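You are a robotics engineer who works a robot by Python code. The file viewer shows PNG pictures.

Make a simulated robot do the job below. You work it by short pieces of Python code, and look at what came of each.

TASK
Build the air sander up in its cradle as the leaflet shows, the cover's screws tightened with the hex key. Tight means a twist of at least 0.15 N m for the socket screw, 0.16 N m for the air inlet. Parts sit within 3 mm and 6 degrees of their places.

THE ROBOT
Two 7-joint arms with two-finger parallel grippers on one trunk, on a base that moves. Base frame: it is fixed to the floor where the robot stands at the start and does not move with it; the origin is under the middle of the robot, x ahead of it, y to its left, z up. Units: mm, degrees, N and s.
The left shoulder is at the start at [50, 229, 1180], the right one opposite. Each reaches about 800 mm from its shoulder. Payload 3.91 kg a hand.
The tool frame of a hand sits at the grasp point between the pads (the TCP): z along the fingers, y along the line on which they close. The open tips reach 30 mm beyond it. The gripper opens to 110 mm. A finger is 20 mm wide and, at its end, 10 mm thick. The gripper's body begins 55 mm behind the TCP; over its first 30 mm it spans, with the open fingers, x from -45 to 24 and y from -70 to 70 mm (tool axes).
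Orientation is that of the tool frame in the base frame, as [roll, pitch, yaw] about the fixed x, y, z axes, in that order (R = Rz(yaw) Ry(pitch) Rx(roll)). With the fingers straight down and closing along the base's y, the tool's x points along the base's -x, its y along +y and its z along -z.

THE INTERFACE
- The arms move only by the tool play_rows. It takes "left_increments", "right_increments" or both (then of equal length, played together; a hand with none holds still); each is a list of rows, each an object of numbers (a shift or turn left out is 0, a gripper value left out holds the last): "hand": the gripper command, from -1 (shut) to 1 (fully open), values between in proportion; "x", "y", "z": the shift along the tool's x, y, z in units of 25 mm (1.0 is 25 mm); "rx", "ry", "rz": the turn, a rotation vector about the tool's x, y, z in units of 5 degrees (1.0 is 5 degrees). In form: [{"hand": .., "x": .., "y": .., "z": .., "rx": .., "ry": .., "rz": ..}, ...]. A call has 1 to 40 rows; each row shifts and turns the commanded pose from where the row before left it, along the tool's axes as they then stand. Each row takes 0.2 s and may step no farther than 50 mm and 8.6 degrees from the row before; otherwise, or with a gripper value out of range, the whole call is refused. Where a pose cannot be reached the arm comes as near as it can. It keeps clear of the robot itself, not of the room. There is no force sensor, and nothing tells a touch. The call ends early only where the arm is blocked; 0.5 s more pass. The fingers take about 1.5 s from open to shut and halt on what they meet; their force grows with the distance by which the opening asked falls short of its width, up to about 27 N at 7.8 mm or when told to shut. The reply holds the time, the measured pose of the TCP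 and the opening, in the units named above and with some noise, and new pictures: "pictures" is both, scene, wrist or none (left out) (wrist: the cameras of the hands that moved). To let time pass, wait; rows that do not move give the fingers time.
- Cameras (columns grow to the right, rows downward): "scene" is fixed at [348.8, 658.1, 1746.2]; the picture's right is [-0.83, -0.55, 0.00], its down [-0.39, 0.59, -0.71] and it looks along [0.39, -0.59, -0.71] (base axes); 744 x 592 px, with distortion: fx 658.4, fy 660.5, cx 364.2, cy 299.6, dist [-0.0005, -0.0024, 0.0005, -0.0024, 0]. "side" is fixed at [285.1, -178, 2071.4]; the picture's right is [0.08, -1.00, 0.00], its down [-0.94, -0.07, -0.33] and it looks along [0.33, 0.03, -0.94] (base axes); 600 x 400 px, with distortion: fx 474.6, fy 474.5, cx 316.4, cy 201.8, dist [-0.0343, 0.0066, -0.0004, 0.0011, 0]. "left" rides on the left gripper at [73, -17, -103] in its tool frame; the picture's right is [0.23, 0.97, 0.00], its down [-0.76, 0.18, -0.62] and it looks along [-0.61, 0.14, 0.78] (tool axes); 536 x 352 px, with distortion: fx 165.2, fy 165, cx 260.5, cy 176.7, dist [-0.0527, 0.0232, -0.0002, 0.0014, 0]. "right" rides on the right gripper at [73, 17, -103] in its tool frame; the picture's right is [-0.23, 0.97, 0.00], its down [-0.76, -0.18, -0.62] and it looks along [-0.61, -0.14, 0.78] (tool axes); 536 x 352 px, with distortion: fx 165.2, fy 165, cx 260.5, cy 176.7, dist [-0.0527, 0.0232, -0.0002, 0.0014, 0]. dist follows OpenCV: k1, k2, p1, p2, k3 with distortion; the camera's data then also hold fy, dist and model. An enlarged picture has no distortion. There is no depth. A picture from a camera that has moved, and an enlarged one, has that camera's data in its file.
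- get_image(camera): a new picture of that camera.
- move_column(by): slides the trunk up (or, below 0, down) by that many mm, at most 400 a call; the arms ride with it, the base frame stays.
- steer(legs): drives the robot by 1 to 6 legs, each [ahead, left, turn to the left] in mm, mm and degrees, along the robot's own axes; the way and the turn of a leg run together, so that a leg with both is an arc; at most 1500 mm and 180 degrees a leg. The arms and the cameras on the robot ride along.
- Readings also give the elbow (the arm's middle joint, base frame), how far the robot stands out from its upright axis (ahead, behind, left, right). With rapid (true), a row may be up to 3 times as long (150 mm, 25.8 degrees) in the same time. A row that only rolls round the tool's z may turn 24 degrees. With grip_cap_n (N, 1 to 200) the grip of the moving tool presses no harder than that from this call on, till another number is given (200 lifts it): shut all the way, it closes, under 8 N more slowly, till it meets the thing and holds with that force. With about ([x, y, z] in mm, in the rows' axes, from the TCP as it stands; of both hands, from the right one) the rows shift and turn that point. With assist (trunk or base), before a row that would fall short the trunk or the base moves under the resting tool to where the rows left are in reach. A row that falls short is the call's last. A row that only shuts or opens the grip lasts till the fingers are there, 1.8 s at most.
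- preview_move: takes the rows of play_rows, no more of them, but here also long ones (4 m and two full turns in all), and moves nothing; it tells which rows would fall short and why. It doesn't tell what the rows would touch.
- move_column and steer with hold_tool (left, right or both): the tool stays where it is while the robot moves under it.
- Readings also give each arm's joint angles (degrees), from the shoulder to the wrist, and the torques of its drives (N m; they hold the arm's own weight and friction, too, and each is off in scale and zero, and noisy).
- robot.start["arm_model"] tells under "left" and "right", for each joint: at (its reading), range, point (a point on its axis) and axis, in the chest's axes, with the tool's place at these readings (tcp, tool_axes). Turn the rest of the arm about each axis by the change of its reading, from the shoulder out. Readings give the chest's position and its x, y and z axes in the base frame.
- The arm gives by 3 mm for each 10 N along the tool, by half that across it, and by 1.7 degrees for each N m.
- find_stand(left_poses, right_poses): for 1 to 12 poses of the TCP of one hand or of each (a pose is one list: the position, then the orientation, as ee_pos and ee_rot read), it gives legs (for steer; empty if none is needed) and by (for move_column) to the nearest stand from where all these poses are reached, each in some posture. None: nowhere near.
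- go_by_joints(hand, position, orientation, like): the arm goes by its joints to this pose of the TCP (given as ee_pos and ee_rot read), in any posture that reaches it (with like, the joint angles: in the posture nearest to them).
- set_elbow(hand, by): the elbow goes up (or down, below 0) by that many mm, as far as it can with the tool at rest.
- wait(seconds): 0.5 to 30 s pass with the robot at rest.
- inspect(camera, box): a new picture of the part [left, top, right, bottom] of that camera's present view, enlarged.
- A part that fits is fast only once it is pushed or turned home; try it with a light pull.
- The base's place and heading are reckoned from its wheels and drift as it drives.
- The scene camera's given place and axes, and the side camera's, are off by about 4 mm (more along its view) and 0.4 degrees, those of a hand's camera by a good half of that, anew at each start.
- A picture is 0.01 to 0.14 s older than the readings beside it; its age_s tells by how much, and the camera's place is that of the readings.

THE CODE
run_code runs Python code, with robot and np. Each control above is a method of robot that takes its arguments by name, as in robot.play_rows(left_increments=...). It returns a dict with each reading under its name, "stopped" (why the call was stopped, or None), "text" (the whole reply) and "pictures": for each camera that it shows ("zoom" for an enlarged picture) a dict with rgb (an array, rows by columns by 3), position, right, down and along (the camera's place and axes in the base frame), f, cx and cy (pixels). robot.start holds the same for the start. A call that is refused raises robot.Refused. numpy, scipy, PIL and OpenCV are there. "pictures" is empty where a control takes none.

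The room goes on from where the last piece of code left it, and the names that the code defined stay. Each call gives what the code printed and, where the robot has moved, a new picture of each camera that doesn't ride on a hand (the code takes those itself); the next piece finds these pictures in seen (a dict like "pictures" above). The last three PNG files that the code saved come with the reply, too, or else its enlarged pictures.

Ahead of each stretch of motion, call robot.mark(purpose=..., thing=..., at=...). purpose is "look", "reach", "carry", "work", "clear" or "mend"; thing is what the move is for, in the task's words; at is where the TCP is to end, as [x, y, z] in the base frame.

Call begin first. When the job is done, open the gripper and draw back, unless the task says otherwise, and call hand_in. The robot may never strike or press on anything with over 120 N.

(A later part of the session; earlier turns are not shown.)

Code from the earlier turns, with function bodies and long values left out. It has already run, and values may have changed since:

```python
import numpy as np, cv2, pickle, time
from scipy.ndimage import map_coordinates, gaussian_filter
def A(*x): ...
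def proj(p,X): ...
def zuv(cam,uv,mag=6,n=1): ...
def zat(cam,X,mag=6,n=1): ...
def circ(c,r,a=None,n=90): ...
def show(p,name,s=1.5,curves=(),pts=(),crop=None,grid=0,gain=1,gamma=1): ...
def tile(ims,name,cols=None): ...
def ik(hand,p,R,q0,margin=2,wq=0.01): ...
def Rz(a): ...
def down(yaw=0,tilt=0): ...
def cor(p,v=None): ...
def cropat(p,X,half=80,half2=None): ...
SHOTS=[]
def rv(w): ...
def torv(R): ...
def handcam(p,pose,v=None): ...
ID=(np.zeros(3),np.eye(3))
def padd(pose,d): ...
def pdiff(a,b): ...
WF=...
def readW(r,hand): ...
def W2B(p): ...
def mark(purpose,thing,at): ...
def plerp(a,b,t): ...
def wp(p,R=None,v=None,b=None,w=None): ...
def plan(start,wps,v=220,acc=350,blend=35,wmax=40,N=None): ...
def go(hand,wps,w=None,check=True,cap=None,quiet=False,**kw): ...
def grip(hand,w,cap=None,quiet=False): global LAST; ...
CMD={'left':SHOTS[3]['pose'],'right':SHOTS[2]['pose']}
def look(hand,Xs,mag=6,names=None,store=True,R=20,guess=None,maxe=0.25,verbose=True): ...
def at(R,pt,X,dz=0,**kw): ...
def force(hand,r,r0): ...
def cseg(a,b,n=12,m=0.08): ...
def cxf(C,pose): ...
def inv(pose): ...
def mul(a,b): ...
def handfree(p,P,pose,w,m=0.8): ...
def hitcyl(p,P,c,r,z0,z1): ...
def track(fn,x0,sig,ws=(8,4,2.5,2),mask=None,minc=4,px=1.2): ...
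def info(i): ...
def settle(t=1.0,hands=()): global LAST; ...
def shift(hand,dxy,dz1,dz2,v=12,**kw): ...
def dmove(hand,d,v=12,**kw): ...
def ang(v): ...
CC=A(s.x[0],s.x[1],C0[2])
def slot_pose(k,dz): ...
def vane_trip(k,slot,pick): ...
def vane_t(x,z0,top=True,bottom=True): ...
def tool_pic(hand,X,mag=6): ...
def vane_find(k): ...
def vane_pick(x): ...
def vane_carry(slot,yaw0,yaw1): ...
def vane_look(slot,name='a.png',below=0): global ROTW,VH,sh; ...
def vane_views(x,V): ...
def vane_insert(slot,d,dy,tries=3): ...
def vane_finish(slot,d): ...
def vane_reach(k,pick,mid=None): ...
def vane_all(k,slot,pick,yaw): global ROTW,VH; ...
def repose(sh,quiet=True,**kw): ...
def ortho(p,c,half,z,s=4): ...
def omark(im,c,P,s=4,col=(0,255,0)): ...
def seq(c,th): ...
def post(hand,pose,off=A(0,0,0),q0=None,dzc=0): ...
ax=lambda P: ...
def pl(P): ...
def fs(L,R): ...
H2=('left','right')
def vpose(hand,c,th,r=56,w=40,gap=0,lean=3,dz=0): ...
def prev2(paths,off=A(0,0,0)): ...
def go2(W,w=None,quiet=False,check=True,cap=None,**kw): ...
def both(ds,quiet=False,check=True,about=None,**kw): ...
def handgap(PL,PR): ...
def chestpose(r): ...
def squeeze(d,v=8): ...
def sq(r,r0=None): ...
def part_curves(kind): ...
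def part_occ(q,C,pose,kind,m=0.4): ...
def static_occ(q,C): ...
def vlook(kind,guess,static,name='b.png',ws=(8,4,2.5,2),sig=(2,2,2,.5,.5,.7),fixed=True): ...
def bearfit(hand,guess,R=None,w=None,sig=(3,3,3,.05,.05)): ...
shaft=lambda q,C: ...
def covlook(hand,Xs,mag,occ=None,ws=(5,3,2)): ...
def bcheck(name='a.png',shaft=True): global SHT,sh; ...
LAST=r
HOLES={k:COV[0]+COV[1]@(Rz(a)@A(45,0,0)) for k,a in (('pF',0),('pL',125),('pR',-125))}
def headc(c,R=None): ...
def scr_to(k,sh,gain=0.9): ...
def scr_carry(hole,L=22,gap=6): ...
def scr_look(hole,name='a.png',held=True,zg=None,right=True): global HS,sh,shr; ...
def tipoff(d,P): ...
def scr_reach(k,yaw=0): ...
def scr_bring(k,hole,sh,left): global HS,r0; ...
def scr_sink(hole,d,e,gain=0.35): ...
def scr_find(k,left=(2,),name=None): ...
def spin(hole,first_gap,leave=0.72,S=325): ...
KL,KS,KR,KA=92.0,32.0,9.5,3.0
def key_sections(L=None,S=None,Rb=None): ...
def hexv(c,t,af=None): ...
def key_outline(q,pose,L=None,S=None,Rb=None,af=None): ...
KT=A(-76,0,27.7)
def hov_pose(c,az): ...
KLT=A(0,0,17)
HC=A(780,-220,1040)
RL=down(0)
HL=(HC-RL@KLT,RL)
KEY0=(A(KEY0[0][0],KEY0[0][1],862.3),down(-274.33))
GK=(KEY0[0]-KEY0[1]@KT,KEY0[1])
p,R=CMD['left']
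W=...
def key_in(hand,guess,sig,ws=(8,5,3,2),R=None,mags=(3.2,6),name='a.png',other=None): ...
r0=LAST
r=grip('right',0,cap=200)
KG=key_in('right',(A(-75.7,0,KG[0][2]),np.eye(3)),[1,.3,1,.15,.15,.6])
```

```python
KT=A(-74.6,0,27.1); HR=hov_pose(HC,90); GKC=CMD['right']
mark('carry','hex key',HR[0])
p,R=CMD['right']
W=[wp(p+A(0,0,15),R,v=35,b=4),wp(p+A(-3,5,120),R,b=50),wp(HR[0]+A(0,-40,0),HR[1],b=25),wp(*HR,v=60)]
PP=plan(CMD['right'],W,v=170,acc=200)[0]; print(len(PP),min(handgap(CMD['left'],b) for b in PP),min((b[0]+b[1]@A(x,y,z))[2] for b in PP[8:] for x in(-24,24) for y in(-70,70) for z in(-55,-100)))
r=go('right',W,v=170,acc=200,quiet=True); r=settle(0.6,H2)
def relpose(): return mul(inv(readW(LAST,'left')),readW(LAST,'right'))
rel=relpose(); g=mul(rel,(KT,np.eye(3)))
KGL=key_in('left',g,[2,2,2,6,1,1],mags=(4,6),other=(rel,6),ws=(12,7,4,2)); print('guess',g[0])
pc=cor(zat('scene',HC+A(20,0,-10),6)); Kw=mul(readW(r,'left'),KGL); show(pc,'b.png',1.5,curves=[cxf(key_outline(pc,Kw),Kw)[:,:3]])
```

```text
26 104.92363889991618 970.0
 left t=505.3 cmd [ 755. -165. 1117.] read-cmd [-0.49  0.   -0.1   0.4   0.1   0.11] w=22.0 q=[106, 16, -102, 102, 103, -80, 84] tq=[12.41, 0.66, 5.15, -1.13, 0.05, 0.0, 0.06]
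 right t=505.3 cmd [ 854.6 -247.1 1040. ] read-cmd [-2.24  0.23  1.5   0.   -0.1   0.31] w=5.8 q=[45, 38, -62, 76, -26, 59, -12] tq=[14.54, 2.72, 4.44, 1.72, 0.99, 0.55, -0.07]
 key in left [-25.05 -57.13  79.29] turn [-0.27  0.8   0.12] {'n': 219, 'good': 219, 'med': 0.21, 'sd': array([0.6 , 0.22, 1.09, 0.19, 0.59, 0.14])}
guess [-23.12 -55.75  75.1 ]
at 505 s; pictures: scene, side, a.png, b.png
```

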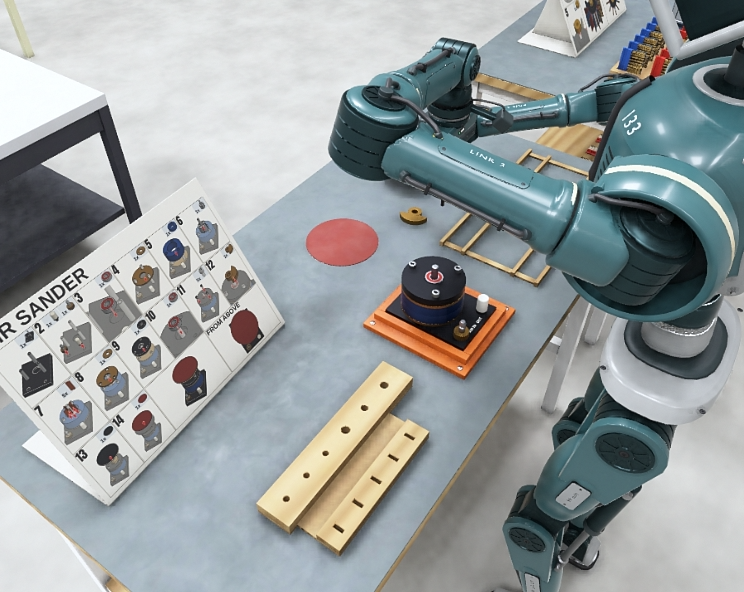

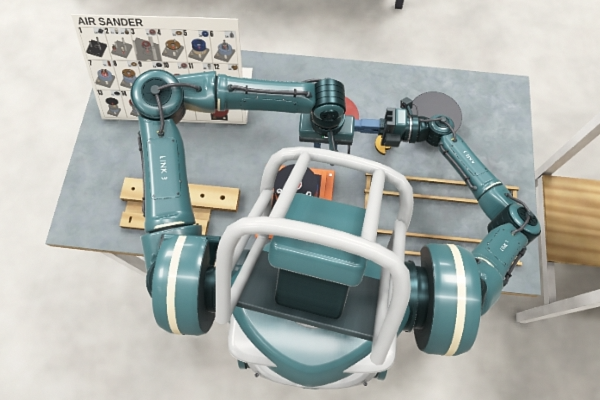

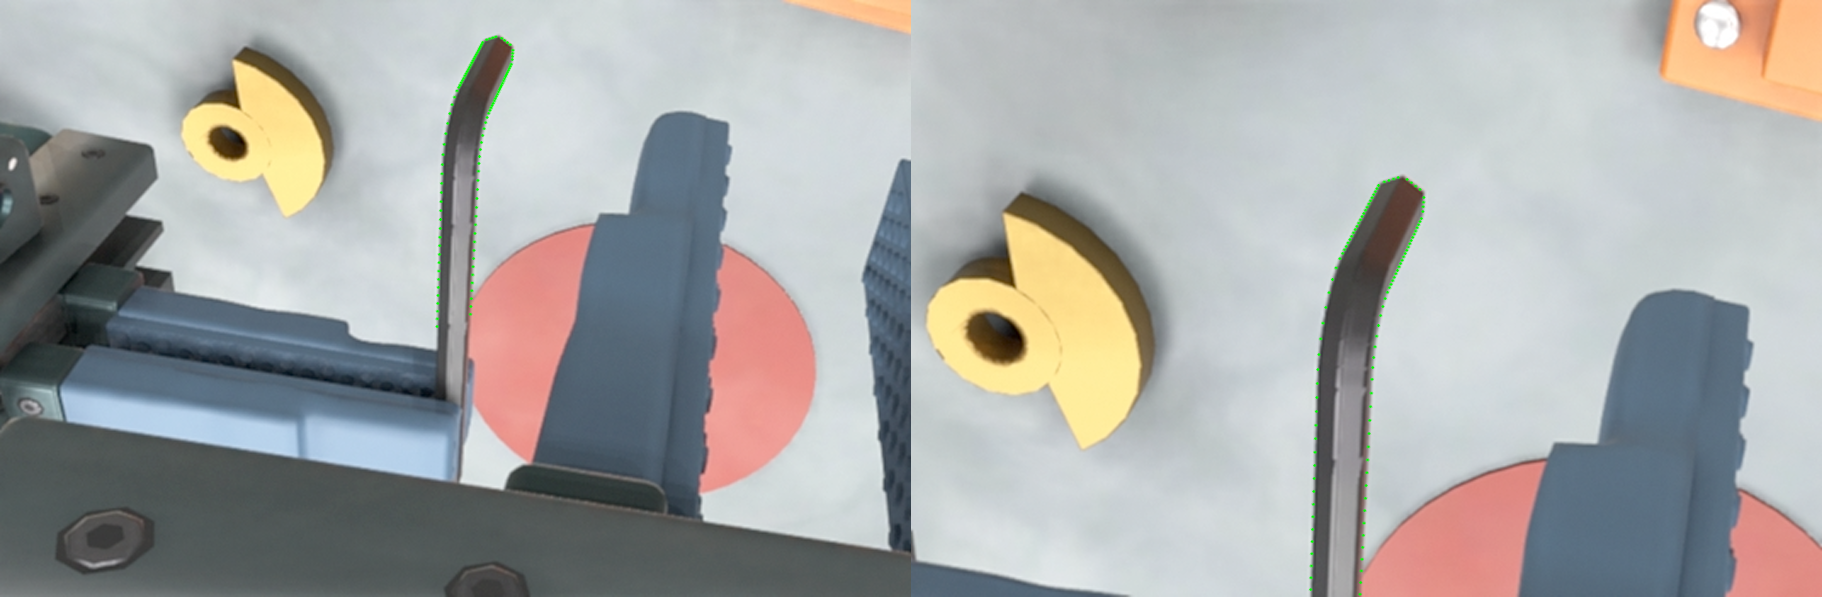

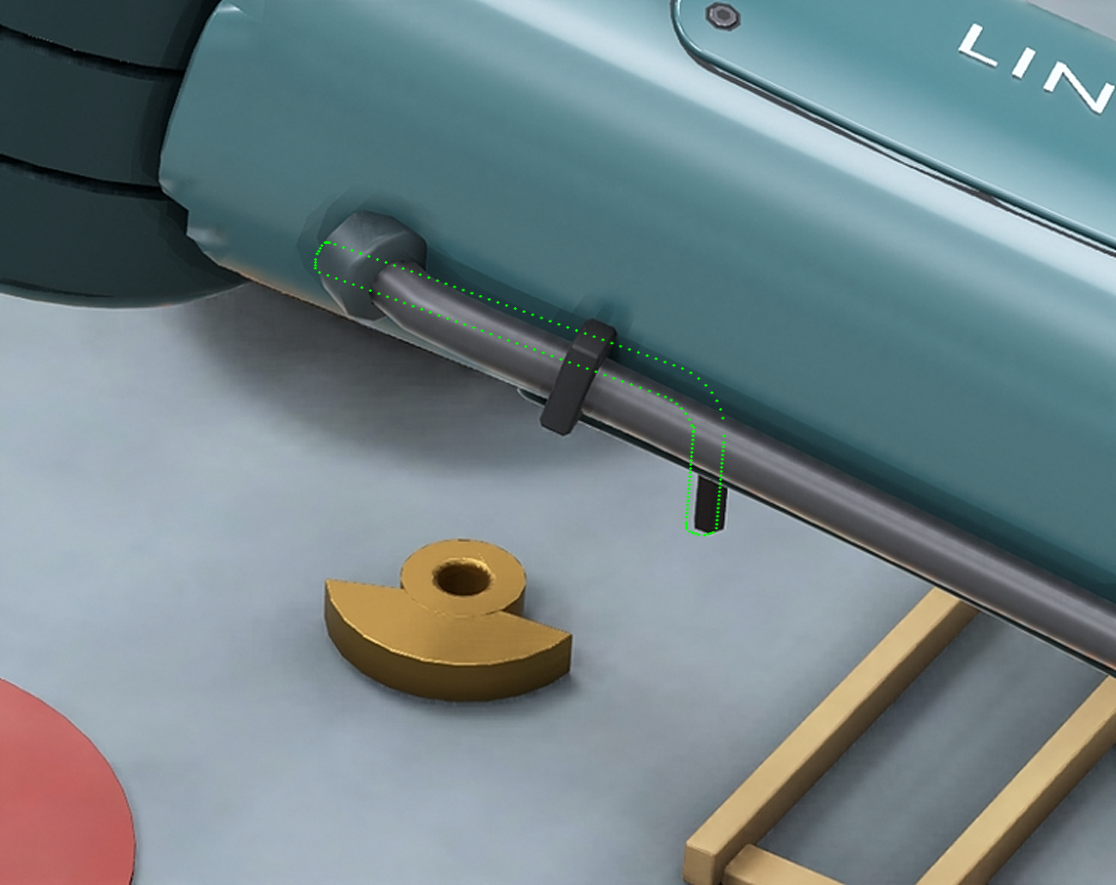

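```python
KA=2.93
KGL=key_in('left',g,[2,2,2,6,.3,1],mags=(4,6),other=(rel,6),ws=(12,7,4,2),name=None)
Kw=mul(readW(LAST,'left'),KGL); print(Kw[0],torv(Kw[1]@HR[1].T),'by the right hand',mul(readW(LAST,'right'),(KT,np.eye(3)))[0])
Kc=(Kw[0]+mul(readW(LAST,'right'),(KT,np.eye(3)))[0])/2
RLh=rv([-0.35,-0.15,0.1])@down(0)
mark('reach','hex key',Kc-RLh@KLT)
r=go('left',[at(RLh,KLT,Kc,42,b=14),at(RLh,KLT,Kc,14,v=50,b=3),at(RLh,KLT,Kc,2,v=18)],v=90,acc=150,quiet=True); r=settle(0.6,H2)
rel=relpose(); g=mul(rel,(KT,np.eye(3))); print('guess',g[0],torv(g[1]@(down(0).T@HR[1]).T))
KGL=key_in('left',g,[1,1,.7,3,.3,1],mags=(4,6),other=(rel,6),ws=(12,7,4,2))
b=robot.get_image(camera='right')['pictures']['right']; show(b,'b.png',2)
```

```text
key in left [-23.43 -56.58  76.63] turn [-0.17  0.13 -0.  ] {'n': 218, 'good': 218, 'med': 0.14, 'sd': array([0.51, 0.21, 1.06, 0.17, 0.28, 0.13])}
[ 777.91 -221.   1039.84] [0.17 0.03 0.31] by the right hand [ 777.61 -220.18 1041.37]
 left t=508.4 cmd [ 777.72 -220.48 1059.6 ] read-cmd [ 0.09  0.11 -0.1   0.35 -0.05  0.11] w=22.0 q=[99, 4, -106, 89, 99, -75, 82] tq=[13.42, 0.74, 5.17, -0.65, 0.04, -0.01, 0.08]
 right t=508.4 cmd [ 854.6 -247.1 1040. ] read-cmd [-2.24  0.13  1.4   0.   -0.1   0.31] w=5.8 q=[45, 38, -62, 75, -26, 59, -13] tq=[14.86, 2.01, 4.55, 1.51, 1.02, 0.52, -0.07]
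guess [ 0.26  0.1  18.23] [-0.   0.1 -0.1]
 key in left [ 1.64 -0.6  19.15] turn [ 0.    0.18 -0.41] {'n': 169, 'good': 169, 'med': 0.22, 'sd': array([0.28, 0.09, 0.53, 0.14, 0.28, 0.13])}
at 508 s; pictures: scene, side, a.png, b.png
```

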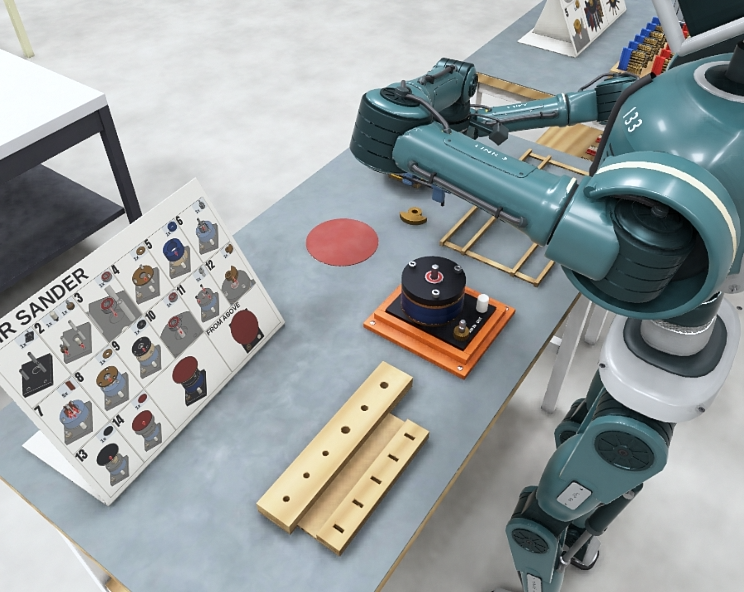

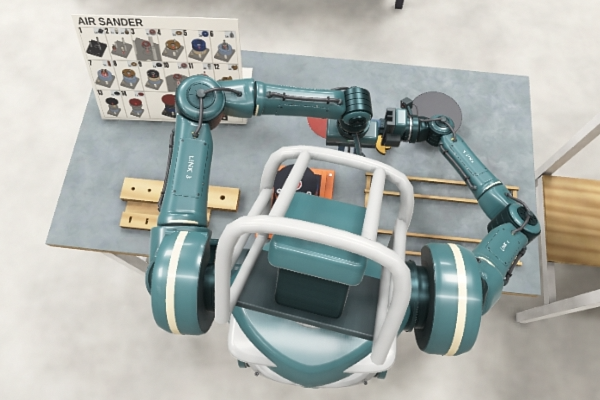

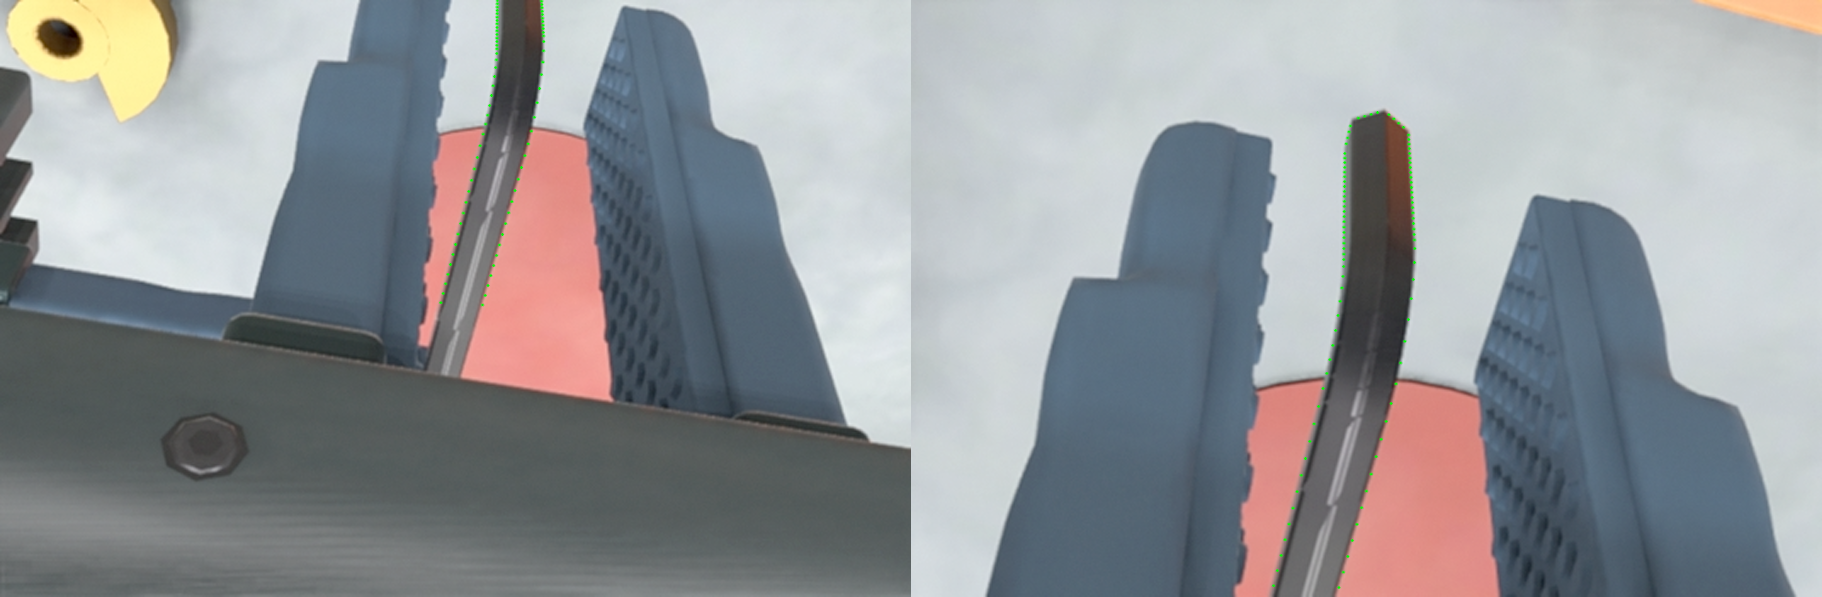

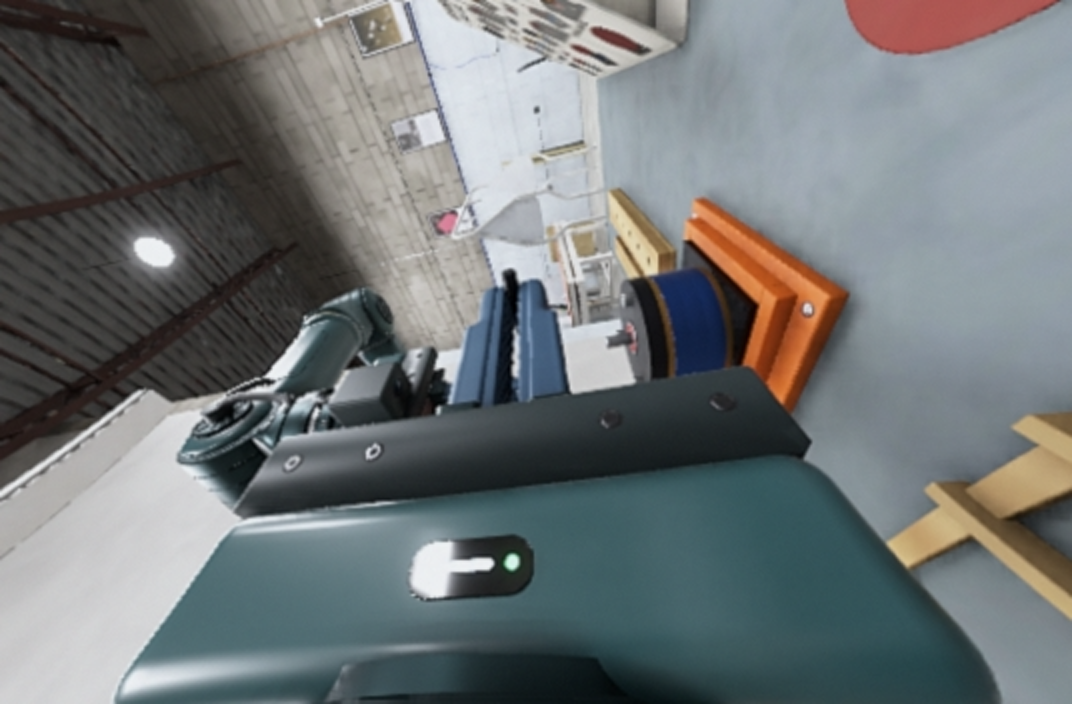

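```python
PLw=readW(LAST,'left'); Kw=mul(PLw,KGL); tipw=Kw[0]+Kw[1]@A(0,KS,0)
pc=cor(zat('scene',tipw,6,n=4))
def fing_edges(w):
    h=w/2+0.94; C=[]
    for s in(-1,1):
        for x in(-10,10): C.append(cseg(A(x,s*(h+1.2),12),A(x,s*(h+1.2),27),8))
        C.append(cseg(A(-7,s*h,30),A(7,s*h,30),8))
    return np.vstack(C)
o=key_outline(pc,Kw)
show(pc,'a.png',6,crop=cropat(pc,tipw+A(0,0,14),110,75),curves=[cxf(o,Kw)[:,:3],cxf(fing_edges(22),PLw)[:,:3]],grid=10)
shr=look('right',[tipw],mag=6,names=[],store=False,verbose=False); q=shr['q'][0]
show(q,'b.png',3,curves=[cxf(key_outline(q,Kw),Kw)[:,:3],cxf(fing_edges(22),PLw)[:,:3]],grid=20)
```

```text
at 508 s; pictures: a.png, b.png
```

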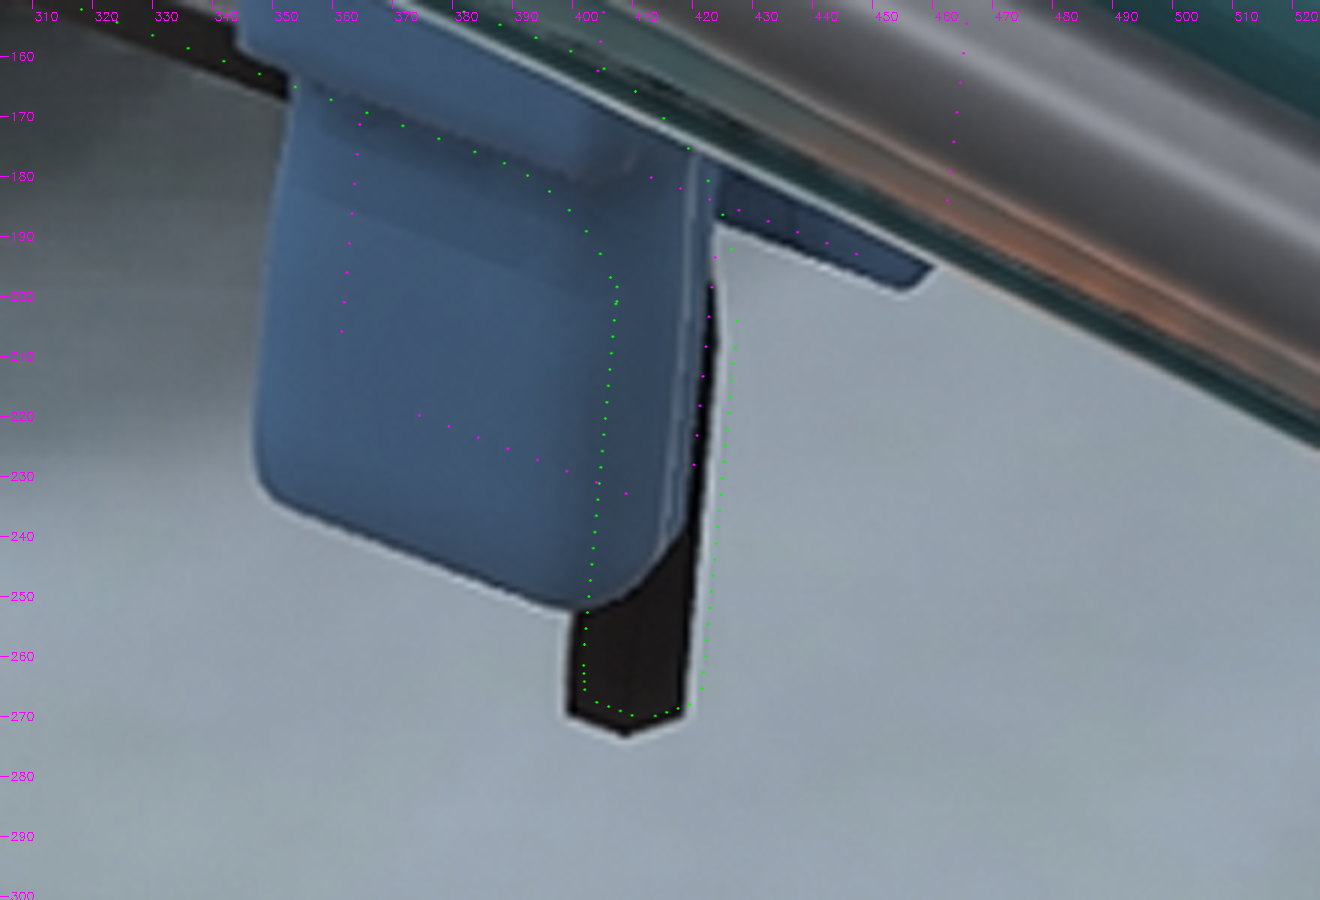

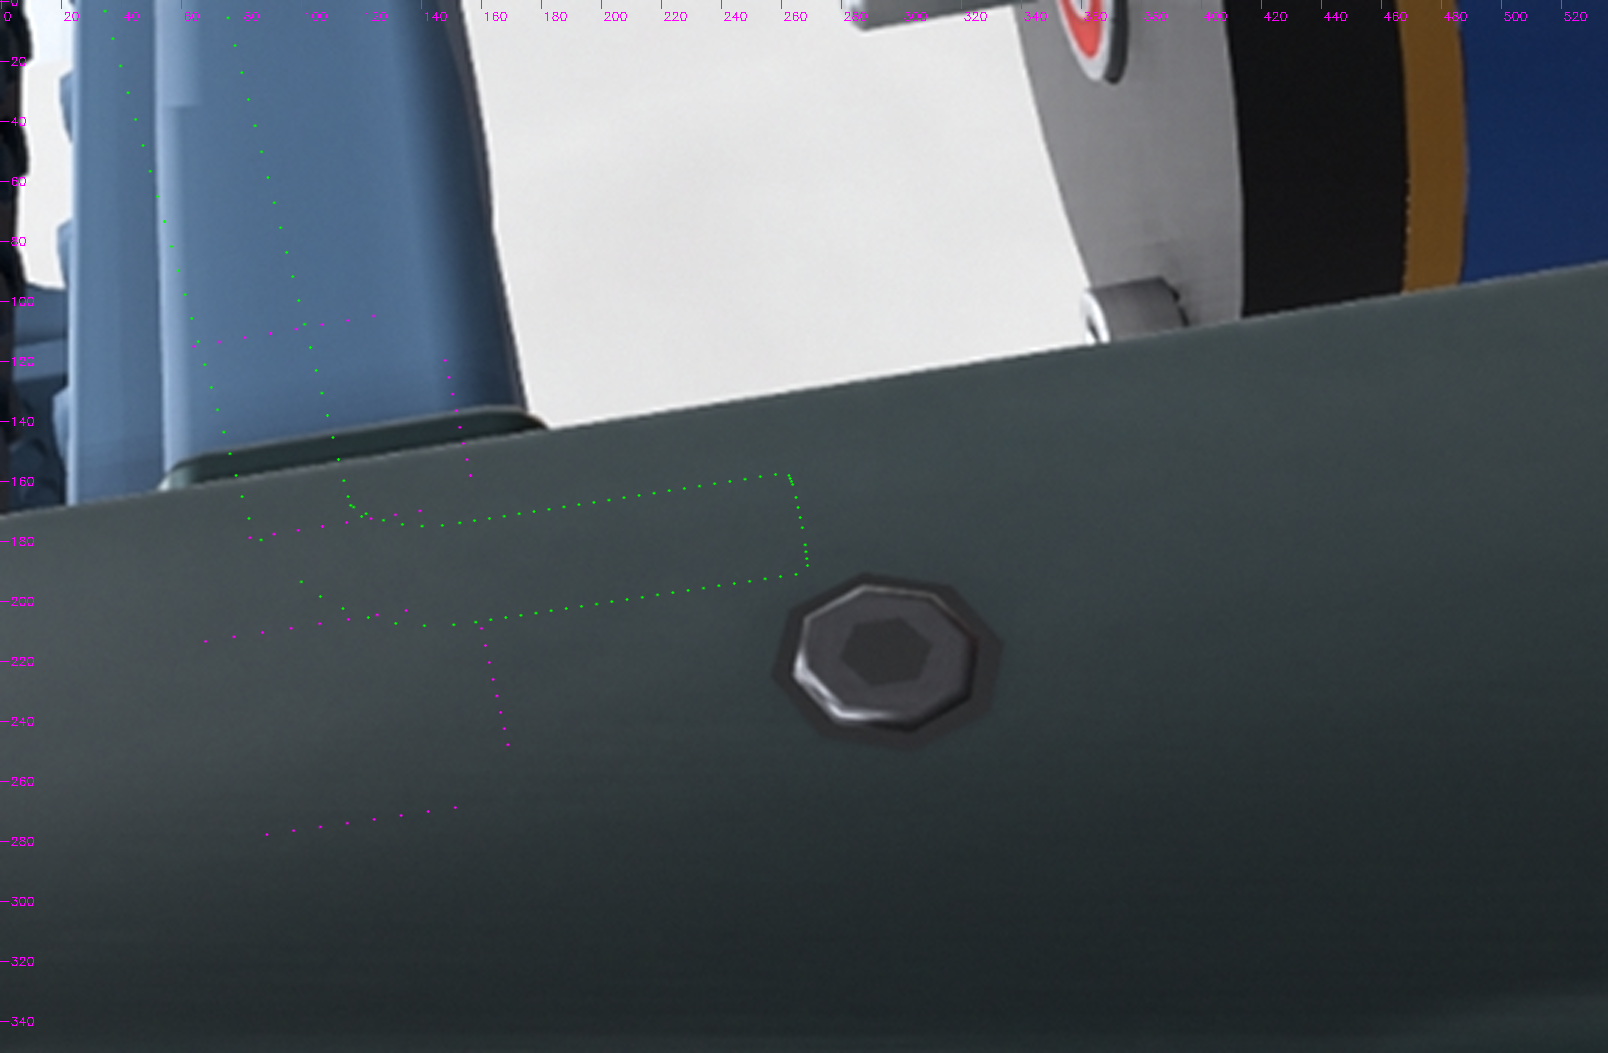

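```python
r=dmove('left',(-0.7,-0.4,-2.5),v=6,quiet=True); r=settle(0.5)
rel=relpose(); g=(A(0.3,-0.2,17.5),KGL[1])
KGL=key_in('left',g,[1,1,.5,3,.3,1],mags=(4,6),other=(rel,6),ws=(12,7,4,2),name=None)
PLw=readW(LAST,'left'); Kw=mul(PLw,KGL); tipw=Kw[0]+Kw[1]@A(0,KS,0); pc=cor(zat('scene',tipw,6,n=4)); o=key_outline(pc,Kw)
show(pc,'a.png',6,crop=cropat(pc,tipw+A(0,0,14),110,75),curves=[cxf(o,Kw)[:,:3],cxf(fing_edges(22),PLw)[:,:3]],grid=10)
```

```text
key in left [-0.11  0.62 17.34] turn [-0.02  0.08 -0.  ] {'n': 171, 'good': 171, 'med': 0.21, 'sd': array([0.25, 0.08, 0.42, 0.14, 0.28, 0.15])}
at 510 s; pictures: scene, side, a.png
```

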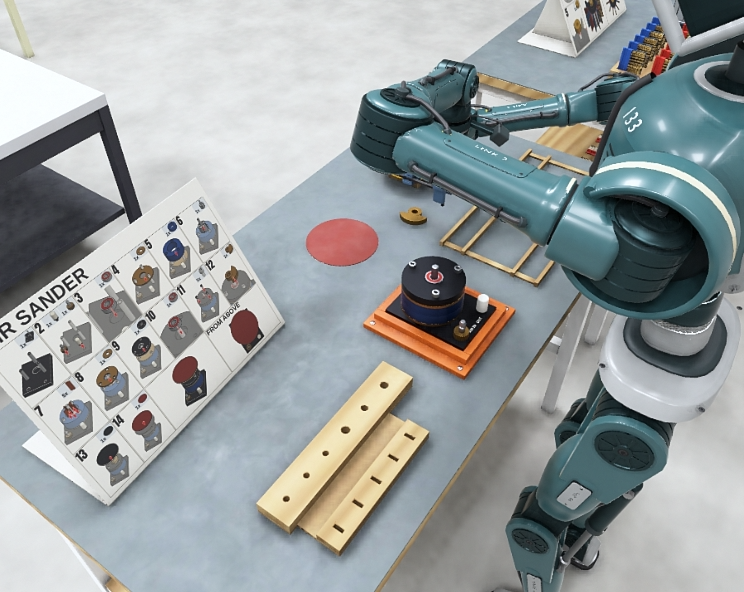

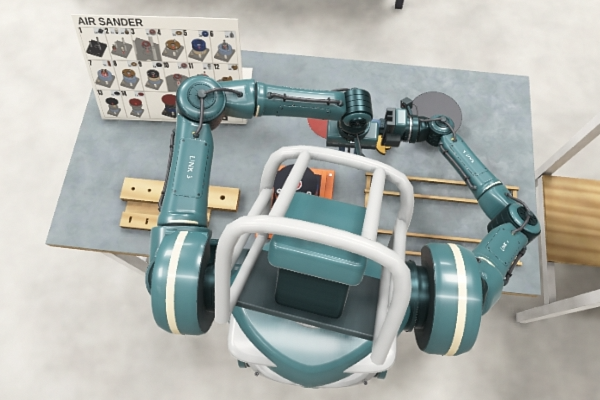

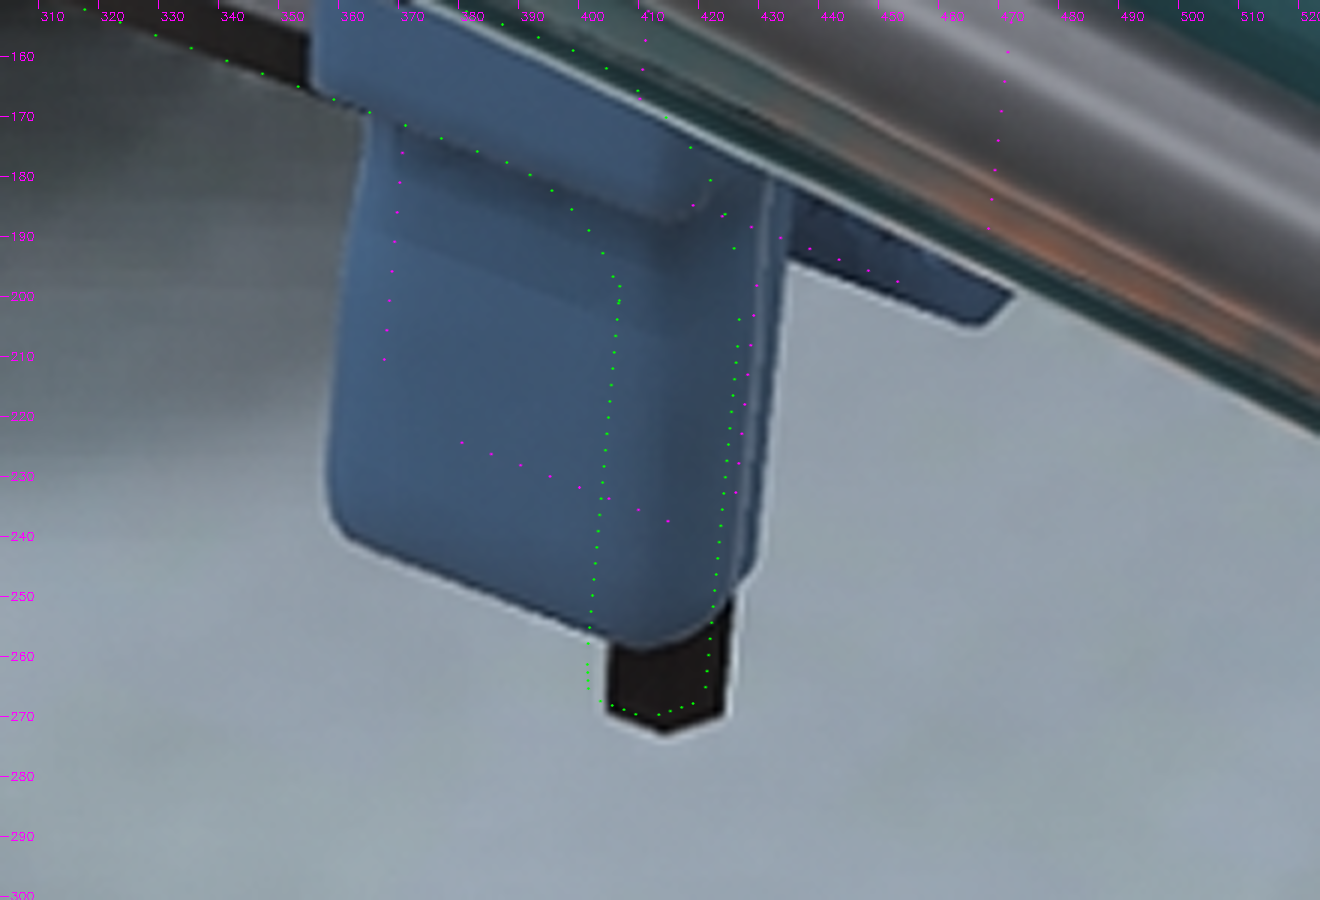

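```python
r=grip('left',0,cap=200); HO={h:CMD[h] for h in H2}
if 3.5<r['left_width']<6.5:
    mark('clear','hex key',CMD['right'][0]+A(0,-50,0))
    grip('right',22,quiet=True)
    r=go('right',[wp(CMD['right'][0]+A(0,-55,0),CMD['right'][1])],v=80,acc=150,quiet=True); r=settle(0.5,H2)
    PLw=readW(LAST,'left'); Kw=mul(PLw,KGL); tipw=Kw[0]+Kw[1]@A(0,KS,0)
    shr=look('right',[tipw+A(10,0,15)],mag=6,names=[],store=False,verbose=False); q=shr['q'][0]
    a=show(q,None,1.7,curves=[cxf(key_outline(q,Kw),Kw)[:,:3],cxf(fing_edges(5),PLw)[:,:3]])
    ql=handcam(zuv('left',proj(handcam(shr['base']|{'cam':'left'} if False else SHOTS[-1]['base'],ID),A(0,0,40))[0],6),ID)
    tile([a,show(ql,None,1.7,gamma=.7,curves=[cxf(key_outline(ql,(A(-.3,0,17.5),KGL[1])),(A(-.3,0,17.5),KGL[1]))[::2,:3]])],'a.png')
```

```text
left t=510.7 cmd [ 777.02 -220.88 1057.1 ] read-cmd [ 0.9   0.01  0.1   0.35 -0.05  0.11] w=5.1 q=[98, 4, -106, 89, 99, -75, 82] tq=[13.27, 0.19, 5.13, -0.71, 0.03, 0.05, 0.09]
 left t=513.6 cmd [ 777.02 -220.88 1057.1 ] read-cmd [ 0.9  -0.09 -0.    0.35 -0.05  0.11] w=5.1 q=[98, 4, -106, 89, 99, -75, 82] tq=[13.32, 0.19, 5.22, -0.64, 0.03, 0.0, 0.07]
 right t=513.6 cmd [ 854.6 -302.1 1040. ] read-cmd [-2.25  1.03 -1.1   0.   -0.1   0.31] w=22.0 q=[44, 43, -60, 73, -24, 66, -14] tq=[14.08, 2.98, 4.26, 1.19, 1.03, 0.52, -0.14]
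at 514 s; pictures: scene, side, a.png
```

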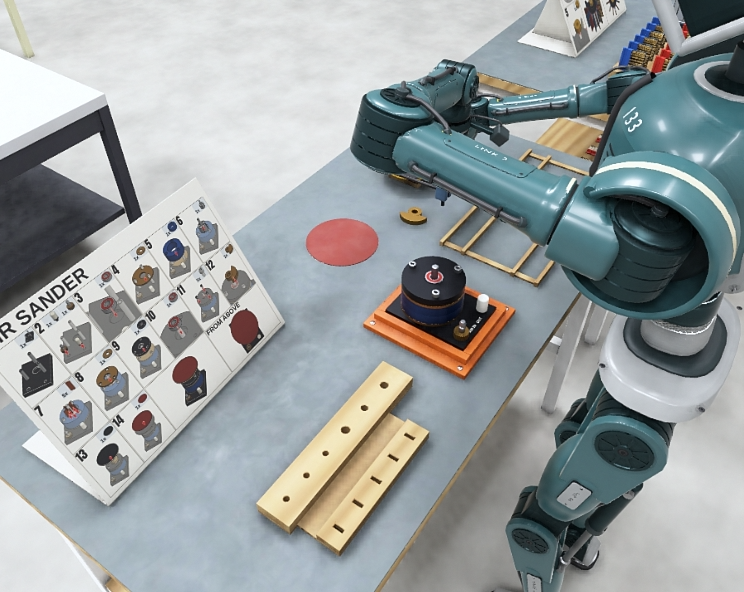

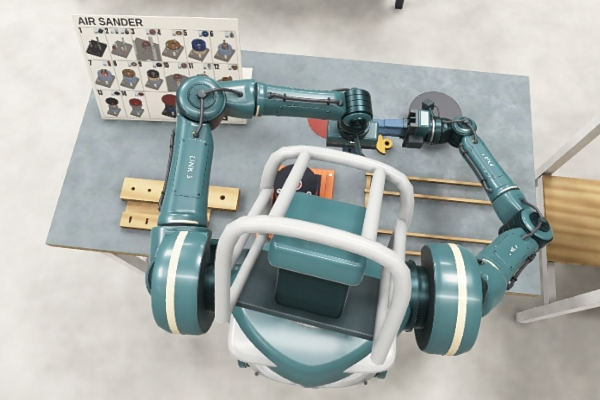

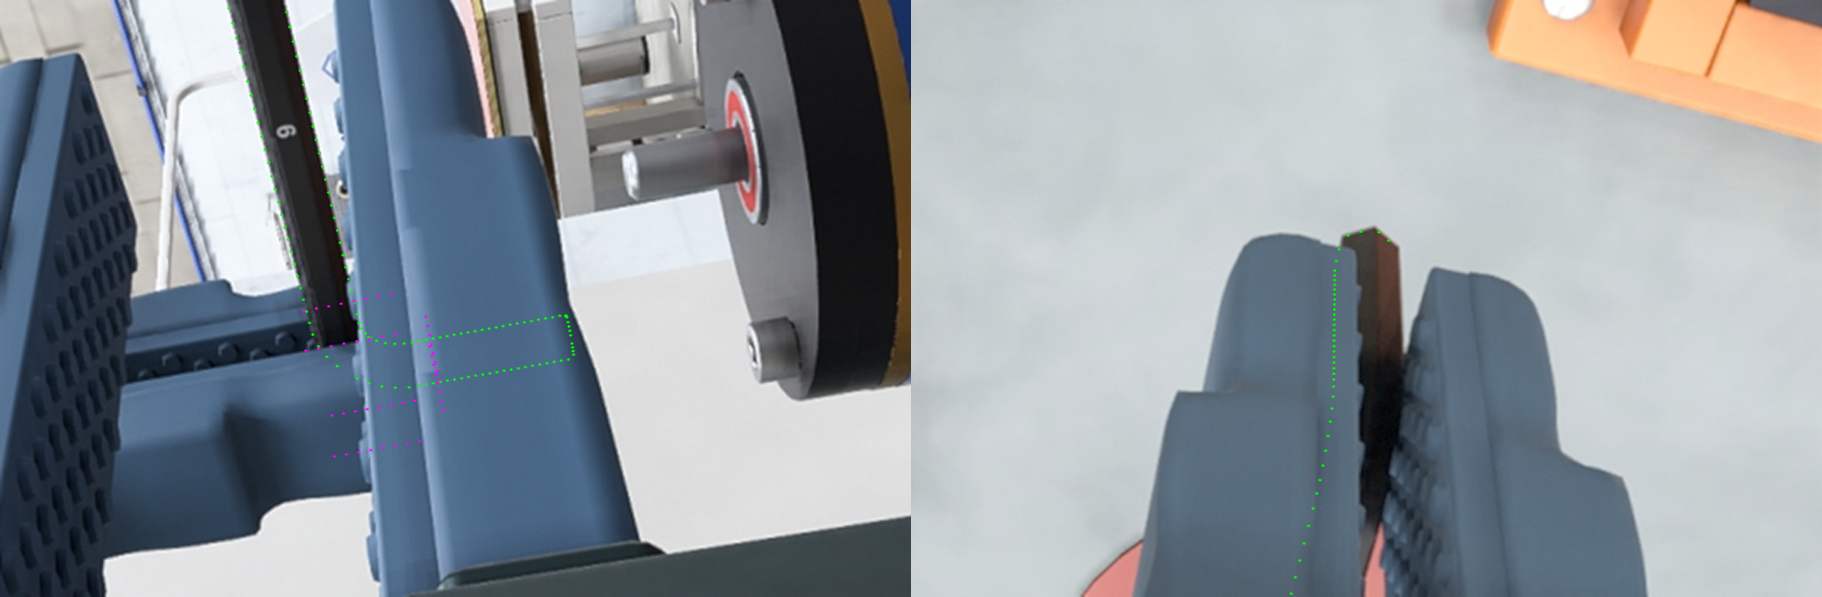

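```python
HEAD={'pF':A(*(WF['pF'][:2]),964.95),'pR':A(*(HOLES['pR'][:2]+A(.2,-.33)),964.98),'pL':A(*(HOLES['pL'][:2]+A(.17,-.2)),964.96)}
def hex_edges(c,a,af=3.05,dep=0.45):
    P=[]
    for k in range(6):
        for t in np.linspace(-.85,.85,9):
            x,y=af,t*af*np.tan(np.pi/6); z=-dep*(3.66-np.hypot(x,y))/(3.66-af); R=Rz(a+30+60*k)
            P.append(np.r_[np.array(c)+R@A(x,y,z),R@A(0,1,0)])
    return np.array(P)
def hex_scan(q,c,mask=None,af=3.05,dep=0.45):
    im=gaussian_filter(q['rgb'].astype(float).mean(2),0.8); sc=[]; An=np.arange(0,60,1.)
    for a in An:
        C=hex_edges(c,a,af,dep); k=np.ones(len(C),bool) if mask is None else mask(q,C)
        n=np.cross(C[:,3:],A(0,0,1)); u1=proj(q,C[:,:3]+n*0.2); u0=proj(q,C[:,:3]-n*0.2)
        g=map_coordinates(im,[u1[:,1],u1[:,0]],order=1)-map_coordinates(im,[u0[:,1],u0[:,0]],order=1)
        sc.append(np.sqrt(np.abs(g[k])).mean())
    sc=np.array(sc); z=(sc*np.exp(1j*np.radians(An*6))).sum()
    return round(float(np.degrees(np.angle(z))/6%60),1),float(An[sc.argmax()]),round(float(abs(z)/sc.sum()),3)
def head_fit(q,c,mask=None):
    x,i=track(lambda x:[(q,headc(np.r_[x,c[2]]))],c[:2],[1,1],(6,3,2),mask=mask); return np.r_[x,c[2]],i
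shl=look('left',[HEAD[k] for k in HEAD],mag=6,names=[],store=False,verbose=False); ims=[]
for j,k in enumerate(HEAD):
    for q in (shl['q'][j],cor(zat('scene',HEAD[k],6,n=4))):
        c,i=head_fit(q,HEAD[k]); a=hex_scan(q,c); print(k,q['cam'],(c-HEAD[k]),i['n'],a)
        ims.append(show(q,None,8,crop=cropat(q,c,35,32),pts=[proj(q,circ(c-A(0,0,.1),3.5,a[0]+np.arange(6)*60))]))
tile(ims[::2]+ims[1::2],'a.png',3)
```

```text
pF left [1.16 0.57 0.  ] 74 (1.6, 2.0, 0.037)
pF scene [-0.33 -0.04  0.  ] 75 (4.5, 2.0, 0.03)
pR left [0.89 0.73 0.  ] 44 (33.3, 34.0, 0.036)
pR scene [0.05 0.41 0.  ] 67 (34.4, 35.0, 0.05)
pL left [1.09 1.14 0.  ] 64 (33.1, 33.0, 0.058)
pL scene [0.11 0.37 0.  ] 73 (31.0, 33.0, 0.04)
at 514 s; pictures: a.png
```

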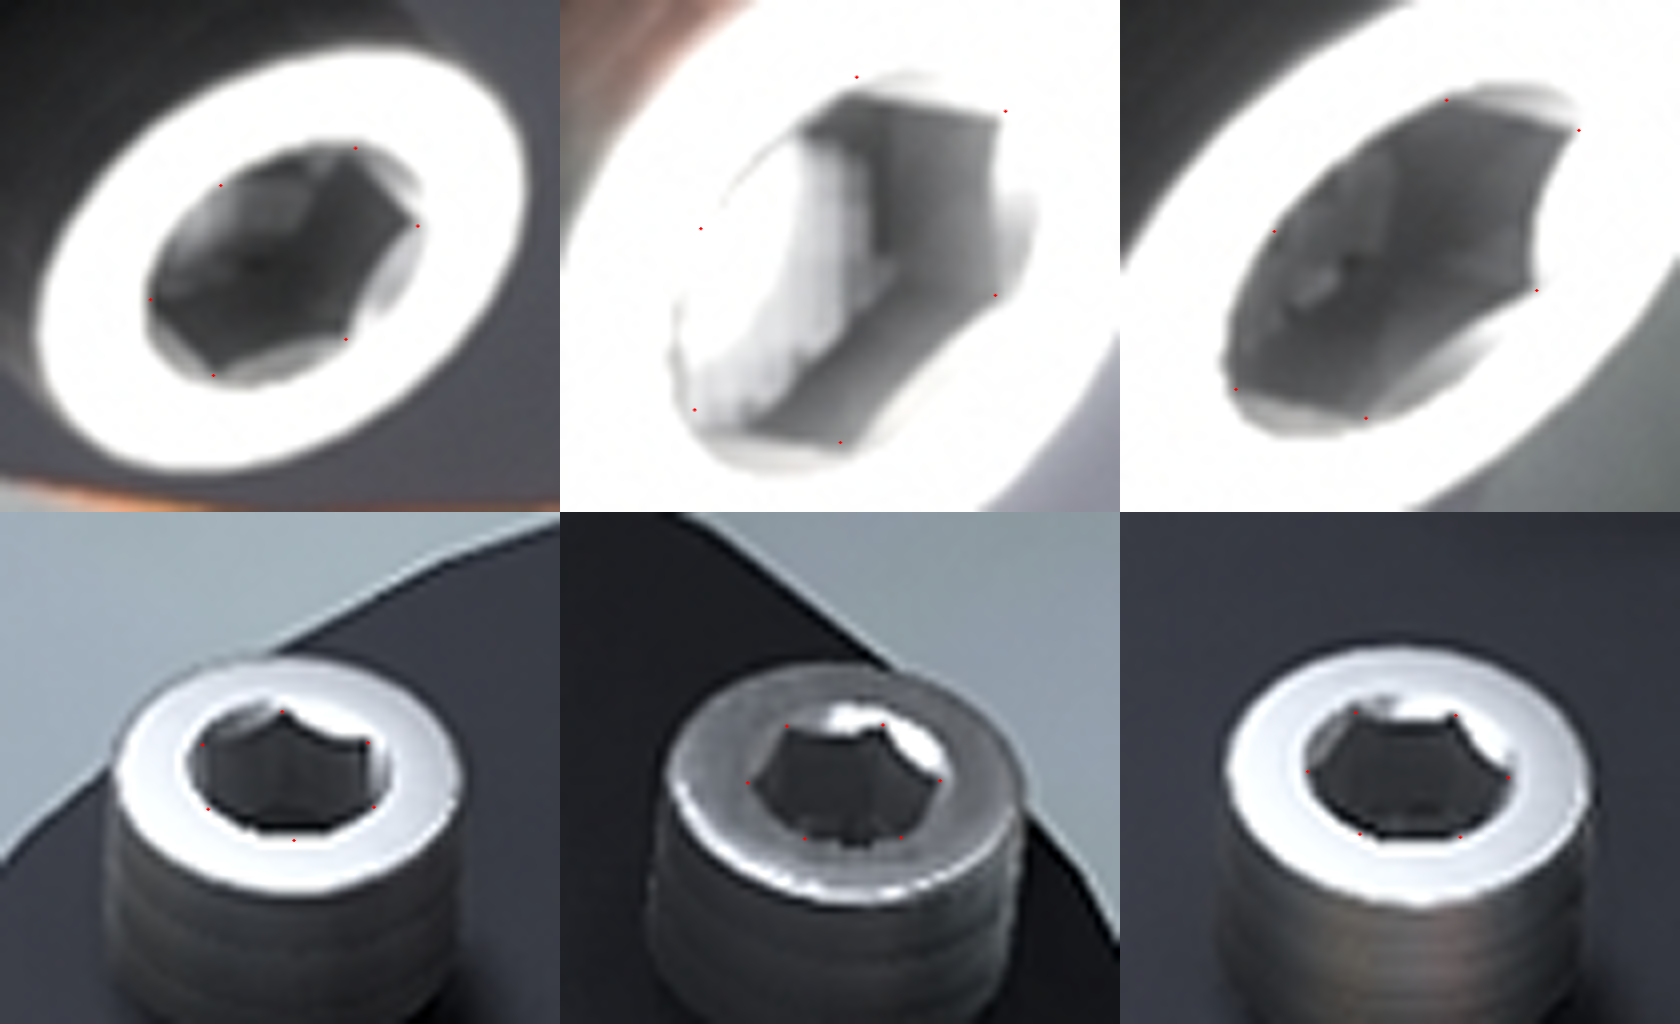

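```python
HEXA={'pF':62.3,'pR':34.0,'pL':32.5}
KX=A(-0.3,0,17.6); KROT=down(0).T@HR[1]
def ktip(): return KX+A(0,0,KS)
def key_look(hole,name='a.png',right=True,free=(.15,.25)):
    global KX
    Hc=HEAD[hole]; w=LAST['left_width']
    sl=look('left',[Hc,A(CC[0],CC[1],956)],mag=[6,2.4],names=[],store=False,verbose=False); PL=sl['pose']
    sr=look('right',[Hc+A(0,0,3)],mag=6,names=[],store=False,verbose=False); PR=sr['pose']
    def keyw(P,dk): return mul(P,(KX+A(dk[0],0,dk[1]),KROT))
    def kocc(q,C,P): t=P[0]+P[1]@ktip(); return hitcyl(q,C,t,3.7,t[2],t[2]+32)
    def headcurves(q):
        d=Hc-q['position']; n=np.cross(d,A(0,0,1)); n/=np.linalg.norm(n)
        return np.vstack([headc(Hc)]+[cseg(Hc+s*6.5*n-A(0,0,1),Hc+s*6.5*n-A(0,0,7),8) for s in(-1,1)])
    ql=handcam(sl['ps'][0],PL); C=headc(Hc); k=handfree(ql,C,PL,w,0)&~kocc(ql,C,PL)
    x,i=track(lambda x:[(handcam(sl['ps'][0],(PL[0]+np.r_[x,0],PL[1])),C[k])],np.zeros(2),[1.5,1.5],(10,6,3)); PL=(PL[0]+np.r_[x,0],PL[1])
    items=[]
    for side,p,P in (('l',sl['ps'][0],PL),('r',sr['ps'][0],PR))[:2 if right else 1]:
        q=handcam(p,P); Kw=keyw(PL,(0,0)); o=key_outline(q,Kw); o=o[o[:,1]>11]; Cw=cxf(o,Kw); Hh=headc(Hc) if side=='l' else headcurves(q)
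        ok=lambda C:handfree(q,C,PL,w,0 if side=='l' else .7)&(True if side=='l' else handfree(q,C,PR,LAST['right_width'],1)&~hitcyl(q,C,CC,6.8,950,983))
        items.append((side,p,o[ok(Cw)&(Cw[:,2]>Hc[2]+.3)],Hh[ok(Hh)&~kocc(q,Hh,PL)]))
    def fn(x):
        P=(PL[0]+x[:3],PL[1]); Kw=keyw(P,x[6:8])
        return [(handcam(p,P if s=='l' else (PR[0]+x[3:6],PR[1])),np.vstack([cxf(o,Kw),Hh])) for s,p,o,Hh in items]
    x,i=track(fn,np.zeros(8),[1,1,.8,1,1,1,*free],(6,4,2.5,2)); F=fn(x)
    P=(PL[0]+x[:3],PL[1]); KX=KX+A(x[6],0,x[7]); t=P[0]+P[1]@ktip(); yaw=ang(P[1][:,0])-180
    print(' tip - socket',t-Hc,'yaw err %.1f'%((yaw-HEXA[hole]+30)%60-30),'KX',KX,[(len(o),len(Hh)) for s,p,o,Hh in items],i['n'],i['good'],i['sd'][:3],'seen-cmd',pdiff(P,CMD['left'])[:3],'tq7',LAST['left_joint torques'][6])
    if name: tile([show(q,None,5 if j==0 else 8,crop=cropat(q,Hc+A(0,0,2),*((90,70) if j==0 else (56,44))),curves=[C[:,:3]] if len(C) else [],gamma=.7) for j,(q,C) in enumerate(F)],name)
    return t-Hc,sl
def key_to(hole,first=False,gap=4.5):
    Rs=rv([-0.25,0,0])@down(HEXA[hole]+0.3); p,R=CMD['left']; Hc=HEAD[hole]
    mark('carry','hex key',Hc-Rs@ktip())
    W=[] if first else [wp(p+A(0,0,7),R,v=15,b=2),wp(A(p[0],p[1],1056),R,v=90,b=12)]
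    W+=[at(Rs,ktip(),Hc,42,b=16),at(Rs,ktip(),Hc,gap+10,v=50,b=3),at(Rs,ktip(),Hc,gap,v=16)]
    go('left',W,v=130,acc=170,quiet=True); return settle(0.6,['left'])
key_to('pR',first=True); e,sl=key_look('pR')
```

```text
left t=517.7 cmd [ 691.71 -130.8  1019.08] read-cmd [-0.76 -2.94 -0.18  0.39 -0.03  0.01] w=5.1 q=[100, 19, -115, 118, 89, -67, 131] tq=[11.66, 0.42, 4.68, 0.23, 0.03, 0.0, 0.08]
 tip - socket [-0.38 -1.32  4.13] yaw err 0.3 KX [-0.28  0.   17.64] [(30, 44), (0, 0)] 70 50 [0.22 0.28 0.72] seen-cmd [-0.33 -1.61 -0.33] tq7 0.08
at 518 s; pictures: scene, side, a.png
```

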